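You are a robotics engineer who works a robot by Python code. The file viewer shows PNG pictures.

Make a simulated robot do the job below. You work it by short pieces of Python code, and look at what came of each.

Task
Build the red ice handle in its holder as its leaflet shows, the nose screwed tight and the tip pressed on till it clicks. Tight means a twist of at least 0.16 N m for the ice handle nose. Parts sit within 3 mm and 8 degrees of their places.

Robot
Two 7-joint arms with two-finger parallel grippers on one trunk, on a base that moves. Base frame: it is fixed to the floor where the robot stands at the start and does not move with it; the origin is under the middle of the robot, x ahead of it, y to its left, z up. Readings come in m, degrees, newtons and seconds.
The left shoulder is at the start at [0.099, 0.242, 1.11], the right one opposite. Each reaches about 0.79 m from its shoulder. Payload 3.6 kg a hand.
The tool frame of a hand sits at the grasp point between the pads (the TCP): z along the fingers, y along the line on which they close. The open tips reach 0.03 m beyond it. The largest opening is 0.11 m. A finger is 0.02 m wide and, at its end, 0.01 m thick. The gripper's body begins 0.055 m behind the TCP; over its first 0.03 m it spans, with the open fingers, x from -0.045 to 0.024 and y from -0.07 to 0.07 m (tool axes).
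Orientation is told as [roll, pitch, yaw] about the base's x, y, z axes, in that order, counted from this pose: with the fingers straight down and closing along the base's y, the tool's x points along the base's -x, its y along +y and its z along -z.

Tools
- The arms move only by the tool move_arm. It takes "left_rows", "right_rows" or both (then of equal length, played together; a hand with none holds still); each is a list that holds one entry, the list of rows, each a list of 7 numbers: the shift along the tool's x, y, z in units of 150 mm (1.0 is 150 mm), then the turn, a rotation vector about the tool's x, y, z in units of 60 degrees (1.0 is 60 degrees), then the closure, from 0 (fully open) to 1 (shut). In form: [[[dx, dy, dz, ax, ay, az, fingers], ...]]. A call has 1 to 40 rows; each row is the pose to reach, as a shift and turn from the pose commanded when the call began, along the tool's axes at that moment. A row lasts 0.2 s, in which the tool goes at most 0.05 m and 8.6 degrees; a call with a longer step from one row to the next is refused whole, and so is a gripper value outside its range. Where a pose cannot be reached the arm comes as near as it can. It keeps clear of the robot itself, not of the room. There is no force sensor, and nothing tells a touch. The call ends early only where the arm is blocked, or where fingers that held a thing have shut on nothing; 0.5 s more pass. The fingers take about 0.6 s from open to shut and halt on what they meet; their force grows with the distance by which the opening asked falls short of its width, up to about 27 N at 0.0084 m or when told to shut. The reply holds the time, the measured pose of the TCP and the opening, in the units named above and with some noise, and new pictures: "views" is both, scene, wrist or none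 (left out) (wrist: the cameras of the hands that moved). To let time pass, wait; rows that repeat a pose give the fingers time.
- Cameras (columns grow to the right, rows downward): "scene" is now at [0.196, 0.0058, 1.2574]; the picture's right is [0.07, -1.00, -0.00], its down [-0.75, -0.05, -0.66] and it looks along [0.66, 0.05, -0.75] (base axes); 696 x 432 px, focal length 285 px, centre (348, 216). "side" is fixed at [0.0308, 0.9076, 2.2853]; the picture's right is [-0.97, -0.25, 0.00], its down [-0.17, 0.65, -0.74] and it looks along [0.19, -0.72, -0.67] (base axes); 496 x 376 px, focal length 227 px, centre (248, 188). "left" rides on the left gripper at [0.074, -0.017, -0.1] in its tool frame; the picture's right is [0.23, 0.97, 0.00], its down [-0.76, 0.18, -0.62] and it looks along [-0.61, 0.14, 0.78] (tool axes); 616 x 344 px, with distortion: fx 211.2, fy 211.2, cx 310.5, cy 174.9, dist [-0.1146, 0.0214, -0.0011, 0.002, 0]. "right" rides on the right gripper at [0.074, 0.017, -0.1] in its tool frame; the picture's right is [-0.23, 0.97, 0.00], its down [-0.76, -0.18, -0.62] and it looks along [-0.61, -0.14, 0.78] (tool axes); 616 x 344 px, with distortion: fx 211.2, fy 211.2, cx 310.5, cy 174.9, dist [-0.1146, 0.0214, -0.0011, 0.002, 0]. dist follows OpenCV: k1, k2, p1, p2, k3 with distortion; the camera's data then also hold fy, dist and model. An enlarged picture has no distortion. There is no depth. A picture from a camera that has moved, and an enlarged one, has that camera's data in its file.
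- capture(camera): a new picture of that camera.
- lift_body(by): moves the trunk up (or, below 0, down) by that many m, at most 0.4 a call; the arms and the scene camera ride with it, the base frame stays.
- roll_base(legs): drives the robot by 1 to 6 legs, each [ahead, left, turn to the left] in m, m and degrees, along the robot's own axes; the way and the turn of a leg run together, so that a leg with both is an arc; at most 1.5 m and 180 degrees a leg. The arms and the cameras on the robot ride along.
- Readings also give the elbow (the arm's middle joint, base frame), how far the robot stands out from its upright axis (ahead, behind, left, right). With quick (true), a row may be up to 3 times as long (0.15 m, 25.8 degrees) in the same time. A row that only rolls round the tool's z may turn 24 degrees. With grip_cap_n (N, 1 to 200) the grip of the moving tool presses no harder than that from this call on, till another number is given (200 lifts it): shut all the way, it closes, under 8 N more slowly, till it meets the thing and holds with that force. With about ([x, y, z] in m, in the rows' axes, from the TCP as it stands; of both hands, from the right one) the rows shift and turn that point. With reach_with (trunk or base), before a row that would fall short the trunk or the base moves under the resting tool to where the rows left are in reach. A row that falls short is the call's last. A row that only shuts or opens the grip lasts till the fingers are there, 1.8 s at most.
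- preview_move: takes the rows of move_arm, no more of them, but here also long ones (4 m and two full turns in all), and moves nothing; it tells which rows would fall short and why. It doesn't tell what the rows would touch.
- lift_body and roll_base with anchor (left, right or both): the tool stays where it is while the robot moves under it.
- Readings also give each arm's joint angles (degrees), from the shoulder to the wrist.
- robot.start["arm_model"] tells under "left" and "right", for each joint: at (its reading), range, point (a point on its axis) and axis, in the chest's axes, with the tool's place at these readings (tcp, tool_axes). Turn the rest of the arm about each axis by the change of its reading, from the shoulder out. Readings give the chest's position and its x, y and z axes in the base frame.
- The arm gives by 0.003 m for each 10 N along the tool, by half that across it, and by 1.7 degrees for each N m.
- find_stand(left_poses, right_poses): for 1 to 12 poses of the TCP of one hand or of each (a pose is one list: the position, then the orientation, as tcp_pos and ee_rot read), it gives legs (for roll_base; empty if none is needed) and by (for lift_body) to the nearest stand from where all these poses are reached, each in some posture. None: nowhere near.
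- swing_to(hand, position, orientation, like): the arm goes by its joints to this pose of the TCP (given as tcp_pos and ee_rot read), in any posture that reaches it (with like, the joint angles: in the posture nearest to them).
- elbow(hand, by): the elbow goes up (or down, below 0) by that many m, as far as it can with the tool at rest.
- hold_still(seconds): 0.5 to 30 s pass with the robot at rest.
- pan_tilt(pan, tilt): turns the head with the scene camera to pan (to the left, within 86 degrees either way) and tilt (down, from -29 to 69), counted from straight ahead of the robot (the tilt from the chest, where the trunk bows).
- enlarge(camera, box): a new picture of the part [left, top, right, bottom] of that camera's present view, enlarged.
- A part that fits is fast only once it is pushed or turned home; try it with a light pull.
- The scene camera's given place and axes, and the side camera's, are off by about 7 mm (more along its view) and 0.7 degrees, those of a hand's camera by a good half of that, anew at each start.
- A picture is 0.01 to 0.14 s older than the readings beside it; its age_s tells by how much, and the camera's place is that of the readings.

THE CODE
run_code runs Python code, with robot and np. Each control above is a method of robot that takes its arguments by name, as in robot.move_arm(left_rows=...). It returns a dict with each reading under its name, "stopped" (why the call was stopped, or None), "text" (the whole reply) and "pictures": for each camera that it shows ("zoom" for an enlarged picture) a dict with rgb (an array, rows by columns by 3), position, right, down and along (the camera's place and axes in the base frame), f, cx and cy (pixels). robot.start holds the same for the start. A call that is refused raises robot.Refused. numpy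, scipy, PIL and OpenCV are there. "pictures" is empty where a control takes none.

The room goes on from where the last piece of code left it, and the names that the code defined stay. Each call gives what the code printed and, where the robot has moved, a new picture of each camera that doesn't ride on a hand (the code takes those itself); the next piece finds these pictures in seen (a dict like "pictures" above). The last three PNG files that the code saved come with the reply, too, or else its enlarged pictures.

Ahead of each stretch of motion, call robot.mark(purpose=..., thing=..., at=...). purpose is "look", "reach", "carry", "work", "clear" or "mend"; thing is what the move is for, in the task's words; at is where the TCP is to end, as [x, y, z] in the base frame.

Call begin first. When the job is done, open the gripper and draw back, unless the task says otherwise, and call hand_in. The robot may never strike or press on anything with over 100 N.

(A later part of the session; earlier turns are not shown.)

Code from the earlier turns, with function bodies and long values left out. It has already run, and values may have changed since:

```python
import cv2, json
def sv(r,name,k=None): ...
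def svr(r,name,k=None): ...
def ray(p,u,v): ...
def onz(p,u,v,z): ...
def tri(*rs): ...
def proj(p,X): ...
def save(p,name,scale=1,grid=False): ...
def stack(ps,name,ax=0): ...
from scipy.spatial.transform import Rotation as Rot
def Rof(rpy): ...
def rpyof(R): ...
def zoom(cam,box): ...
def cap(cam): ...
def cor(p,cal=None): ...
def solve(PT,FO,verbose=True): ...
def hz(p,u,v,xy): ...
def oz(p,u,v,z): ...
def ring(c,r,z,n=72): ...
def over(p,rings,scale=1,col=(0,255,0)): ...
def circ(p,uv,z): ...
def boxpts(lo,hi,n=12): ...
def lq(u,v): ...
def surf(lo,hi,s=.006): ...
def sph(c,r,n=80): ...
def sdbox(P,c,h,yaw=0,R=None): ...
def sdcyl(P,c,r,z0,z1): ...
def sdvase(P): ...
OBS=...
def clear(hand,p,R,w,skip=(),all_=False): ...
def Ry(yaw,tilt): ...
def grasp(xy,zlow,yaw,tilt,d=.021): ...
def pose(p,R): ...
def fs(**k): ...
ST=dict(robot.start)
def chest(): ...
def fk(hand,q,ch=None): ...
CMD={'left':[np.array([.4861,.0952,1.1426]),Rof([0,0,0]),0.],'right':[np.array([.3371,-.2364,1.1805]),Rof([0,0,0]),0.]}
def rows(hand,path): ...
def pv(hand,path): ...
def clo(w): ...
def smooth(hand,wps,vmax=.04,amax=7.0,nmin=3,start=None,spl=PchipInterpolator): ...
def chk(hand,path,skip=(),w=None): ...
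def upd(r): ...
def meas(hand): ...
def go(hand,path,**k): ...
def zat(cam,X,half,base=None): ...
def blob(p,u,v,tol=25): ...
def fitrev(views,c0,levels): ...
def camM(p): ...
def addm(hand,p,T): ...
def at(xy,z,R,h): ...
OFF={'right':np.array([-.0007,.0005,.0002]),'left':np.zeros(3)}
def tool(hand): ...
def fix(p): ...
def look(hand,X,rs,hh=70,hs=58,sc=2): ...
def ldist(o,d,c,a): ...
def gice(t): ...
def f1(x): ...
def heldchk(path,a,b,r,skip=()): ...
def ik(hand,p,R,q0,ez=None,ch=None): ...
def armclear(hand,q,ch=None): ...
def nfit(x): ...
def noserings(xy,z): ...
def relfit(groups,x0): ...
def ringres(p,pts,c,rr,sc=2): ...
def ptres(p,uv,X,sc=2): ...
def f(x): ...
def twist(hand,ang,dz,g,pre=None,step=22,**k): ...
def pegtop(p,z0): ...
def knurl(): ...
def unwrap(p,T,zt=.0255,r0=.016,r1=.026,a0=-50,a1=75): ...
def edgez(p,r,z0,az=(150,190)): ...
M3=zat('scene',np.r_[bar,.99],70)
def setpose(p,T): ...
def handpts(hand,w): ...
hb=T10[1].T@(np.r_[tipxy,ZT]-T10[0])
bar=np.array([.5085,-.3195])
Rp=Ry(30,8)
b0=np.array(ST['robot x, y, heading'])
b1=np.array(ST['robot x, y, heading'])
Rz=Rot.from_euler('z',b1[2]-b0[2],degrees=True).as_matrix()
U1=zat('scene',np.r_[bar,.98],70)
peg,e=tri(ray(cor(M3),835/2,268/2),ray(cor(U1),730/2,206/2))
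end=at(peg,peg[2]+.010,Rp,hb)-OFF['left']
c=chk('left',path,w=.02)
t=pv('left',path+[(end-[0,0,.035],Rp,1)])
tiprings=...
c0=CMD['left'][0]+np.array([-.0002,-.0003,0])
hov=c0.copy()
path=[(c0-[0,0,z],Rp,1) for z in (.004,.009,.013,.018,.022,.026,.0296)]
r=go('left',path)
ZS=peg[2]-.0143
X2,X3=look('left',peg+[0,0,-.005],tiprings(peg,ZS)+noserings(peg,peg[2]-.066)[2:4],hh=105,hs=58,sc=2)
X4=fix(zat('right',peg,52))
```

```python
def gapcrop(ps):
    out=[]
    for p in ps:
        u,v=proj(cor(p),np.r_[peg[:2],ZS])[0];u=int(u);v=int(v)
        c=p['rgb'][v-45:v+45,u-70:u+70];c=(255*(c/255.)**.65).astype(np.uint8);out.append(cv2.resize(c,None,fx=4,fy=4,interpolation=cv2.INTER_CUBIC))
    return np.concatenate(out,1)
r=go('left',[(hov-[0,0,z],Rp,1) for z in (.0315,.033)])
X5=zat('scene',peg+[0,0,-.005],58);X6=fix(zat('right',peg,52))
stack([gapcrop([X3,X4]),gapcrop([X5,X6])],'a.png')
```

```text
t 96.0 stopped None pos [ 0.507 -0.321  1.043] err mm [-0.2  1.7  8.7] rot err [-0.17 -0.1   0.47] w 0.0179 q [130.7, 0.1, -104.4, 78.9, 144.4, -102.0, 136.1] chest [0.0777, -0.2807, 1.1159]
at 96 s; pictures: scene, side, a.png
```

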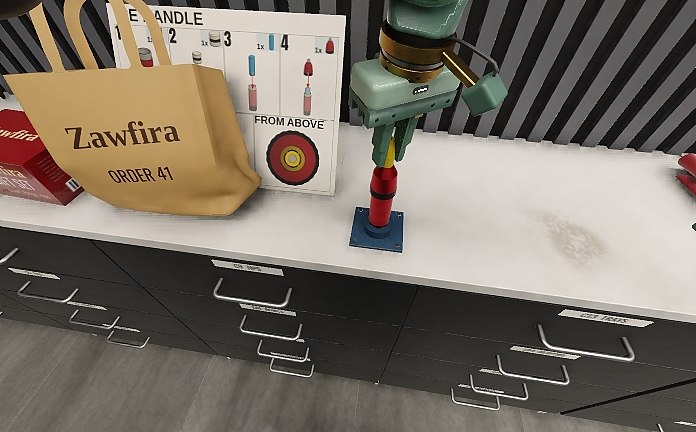

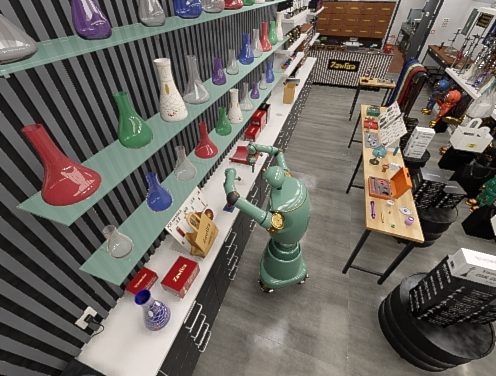

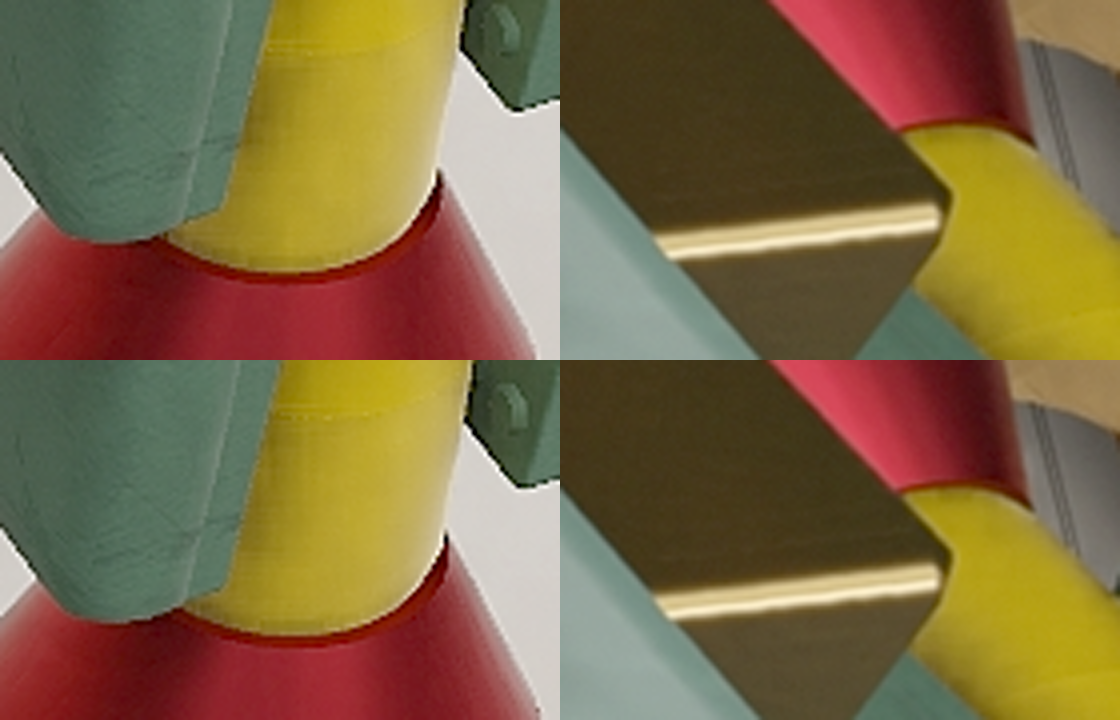

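```python
robot.mark(purpose='work',thing='yellow tip',at=[float(x) for x in hov-[0,0,.0218]])
r=go('left',[(hov-[0,0,z],Rp,1) for z in (.028,.024,.0218)])
X7=zat('scene',peg+[0,0,-.005],58);X8=fix(zat('right',peg,52));b=fix(cap('left'));print((b['raw']-b['position'])*1000)
stack([gapcrop([X5,X6]),gapcrop([X7,X8])],'a.png')
```

```text
t 96.8 stopped None pos [ 0.5088 -0.321   1.0424] err mm [ 1.6  1.7 -3.1] rot err [-0.12  0.4   0.31] w 0.0179 q [130.9, 0.0, -104.4, 78.6, 145.1, -102.4, 135.9] chest [0.0795, -0.2805, 1.1154]
[ 1.3508  0.6598 -1.5879]
at 97 s; pictures: scene, side, a.png
```

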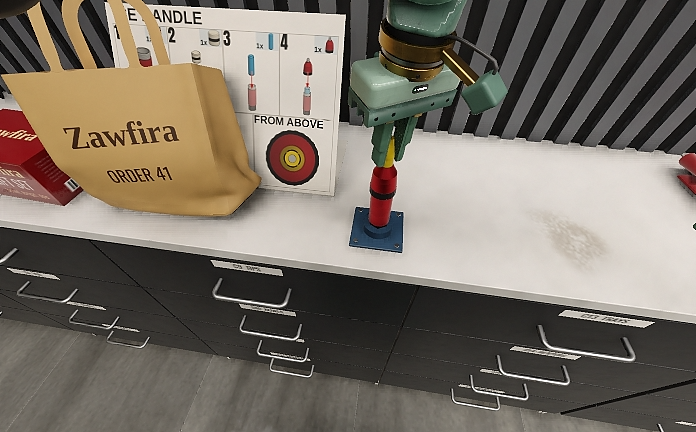

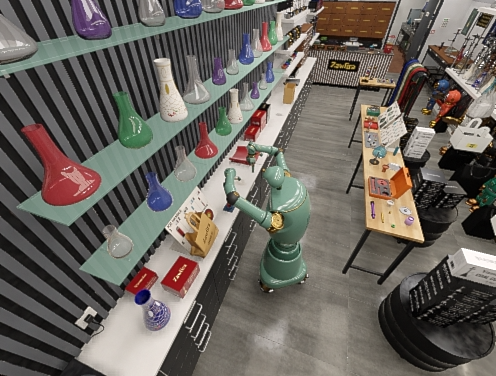

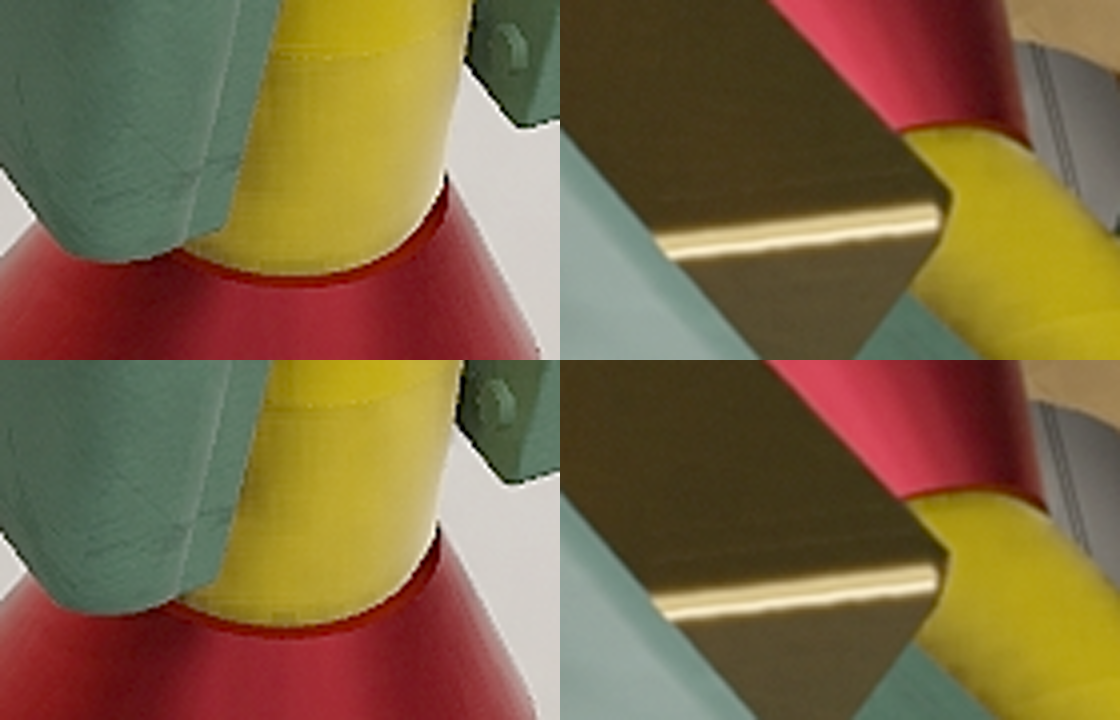

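```python
c0=CMD['left'][0];rest=np.array([.40,-.20,1.12])
start=(c0,Rp,clo(.05))
path=smooth('left',[(c0+[-.025,-.008,.038],Rp,clo(.085)),(rest,Ry(20,4),0.)],vmax=.035,start=start)
OBS['done']=lambda P_:sdcyl(P_,peg,.0095,1.0,1.048)
c=chk('left',path);t=pv('left',[start]+path);print(c,t)
if c[1][0][0][0]>.01 and t.startswith('every'):
    robot.mark(purpose='clear',thing='yellow tip',at=[float(x) for x in rest])
    r=go('left',[start]+path)
Y1=zat('scene',np.r_[peg[:2],.97],105);save(Y1,'a.png',2)
Y2=zat('scene',np.r_[peg[:2],1.02],58);Y3=zat('side',np.r_[peg[:2],.97],41);Y4=fix(zat('right',peg,52))
stack([over(Y2,tiprings(peg,ZS)+noserings(peg,peg[2]-.066)[2:4]),Y4],'b.png',1)
save(zoom('side',[110,170,280,340]),'c.png',2)
```

```text
(9, [((0.0185, 'fing', 'done'), 0), ((0.0281, 'fing', 'done'), 1), ((0.0351, 'fing', 'done'), 2)]) every row is in reach
t 99.5 stopped None pos [ 0.3999 -0.1985  1.1189] err mm [-0.1  1.5 -1.1] rot err [-0.35  0.08  0.48] w 0.1099 q [143.9, 27.3, -97.5, 111.6, 158.9, -107.9, 136.2] chest [0.0795, -0.2802, 1.1149]
at 99 s; pictures: scene, side, a.png, b.png, c.png
```

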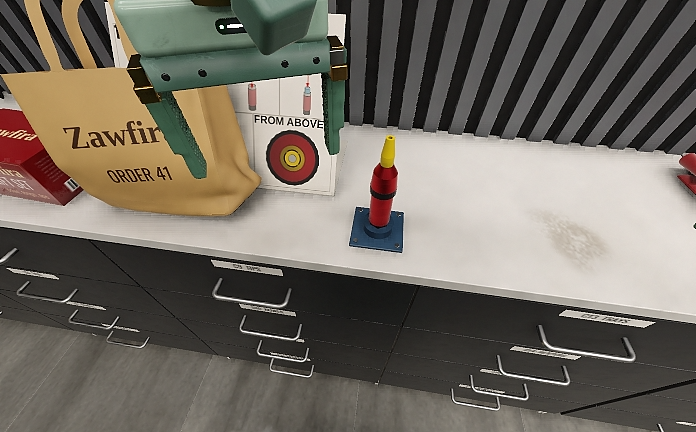

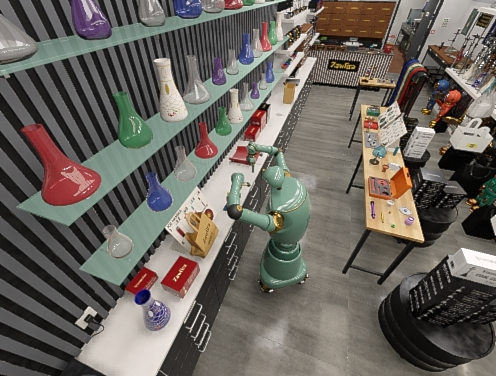

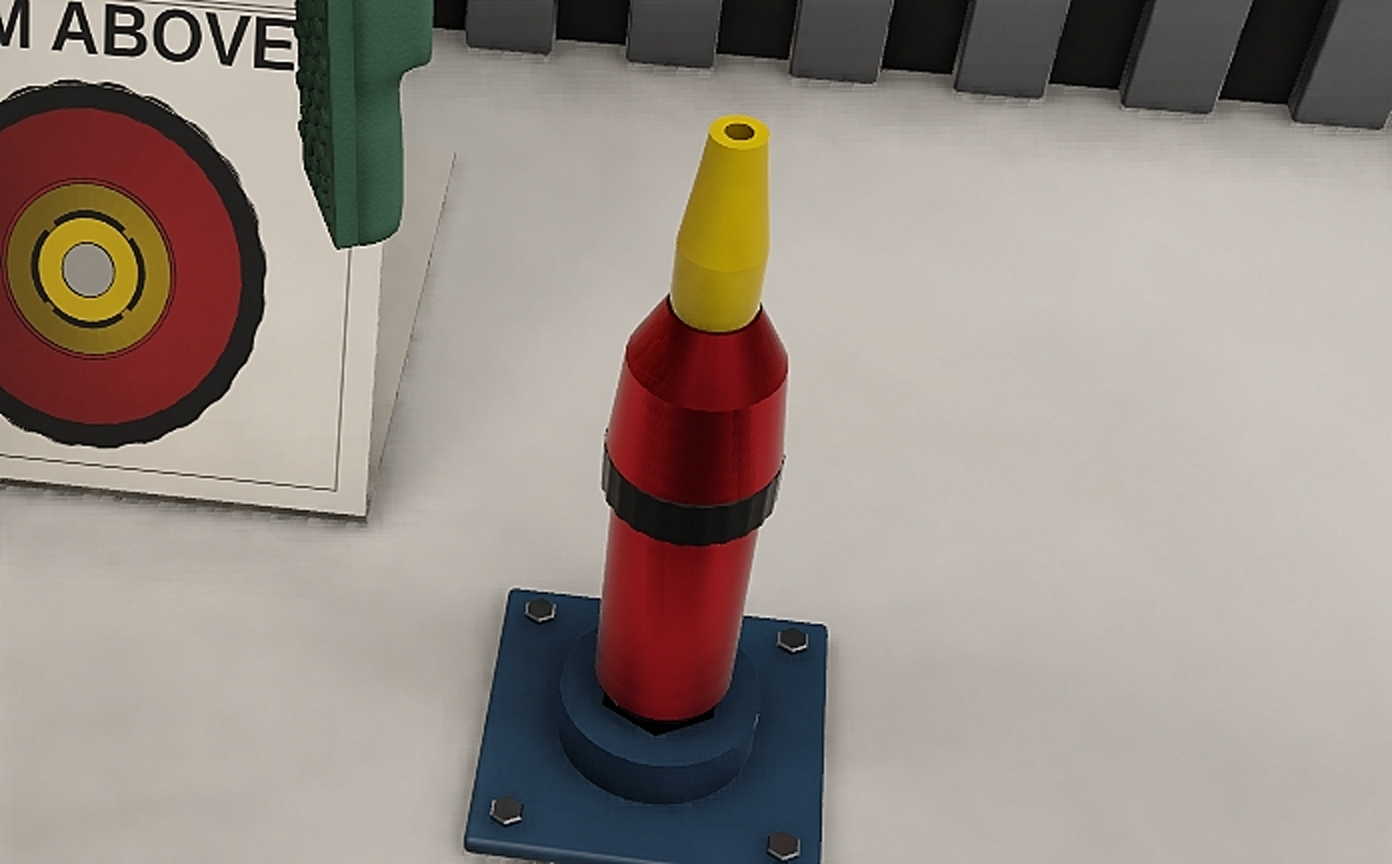

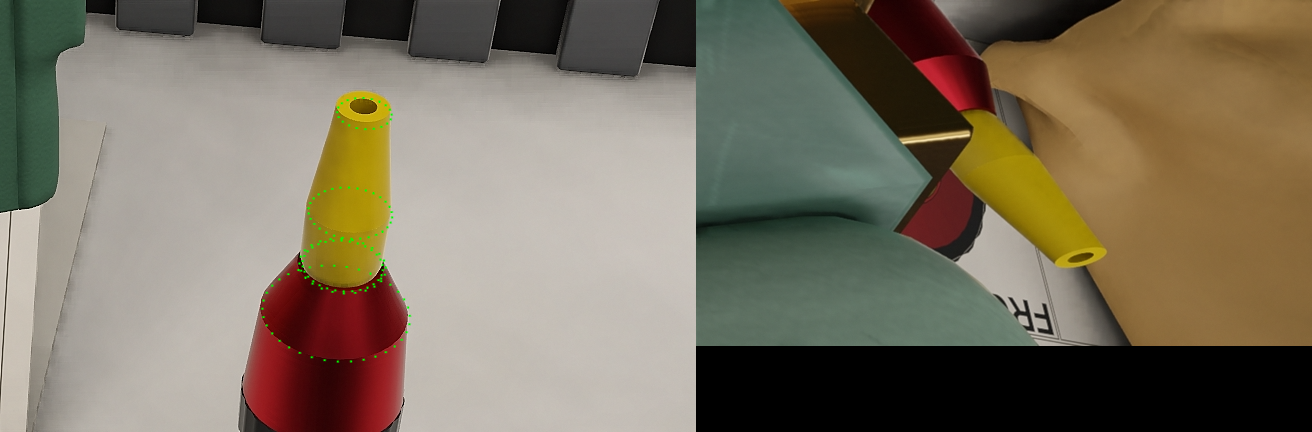

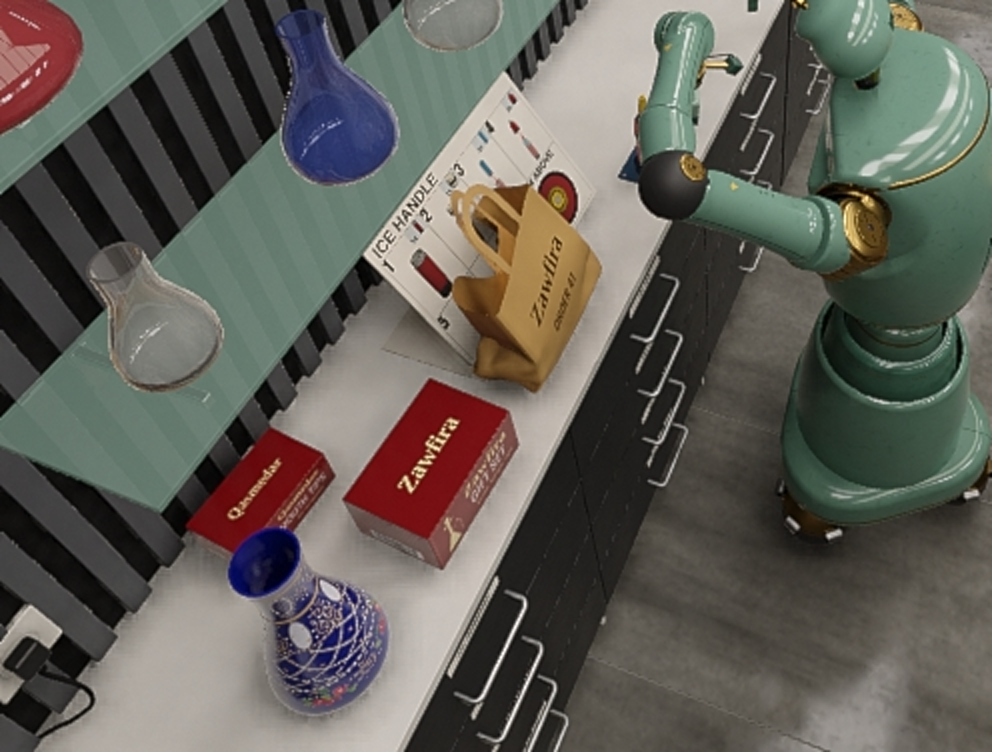

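Request:
hand_in()

```text
Handed in.
```

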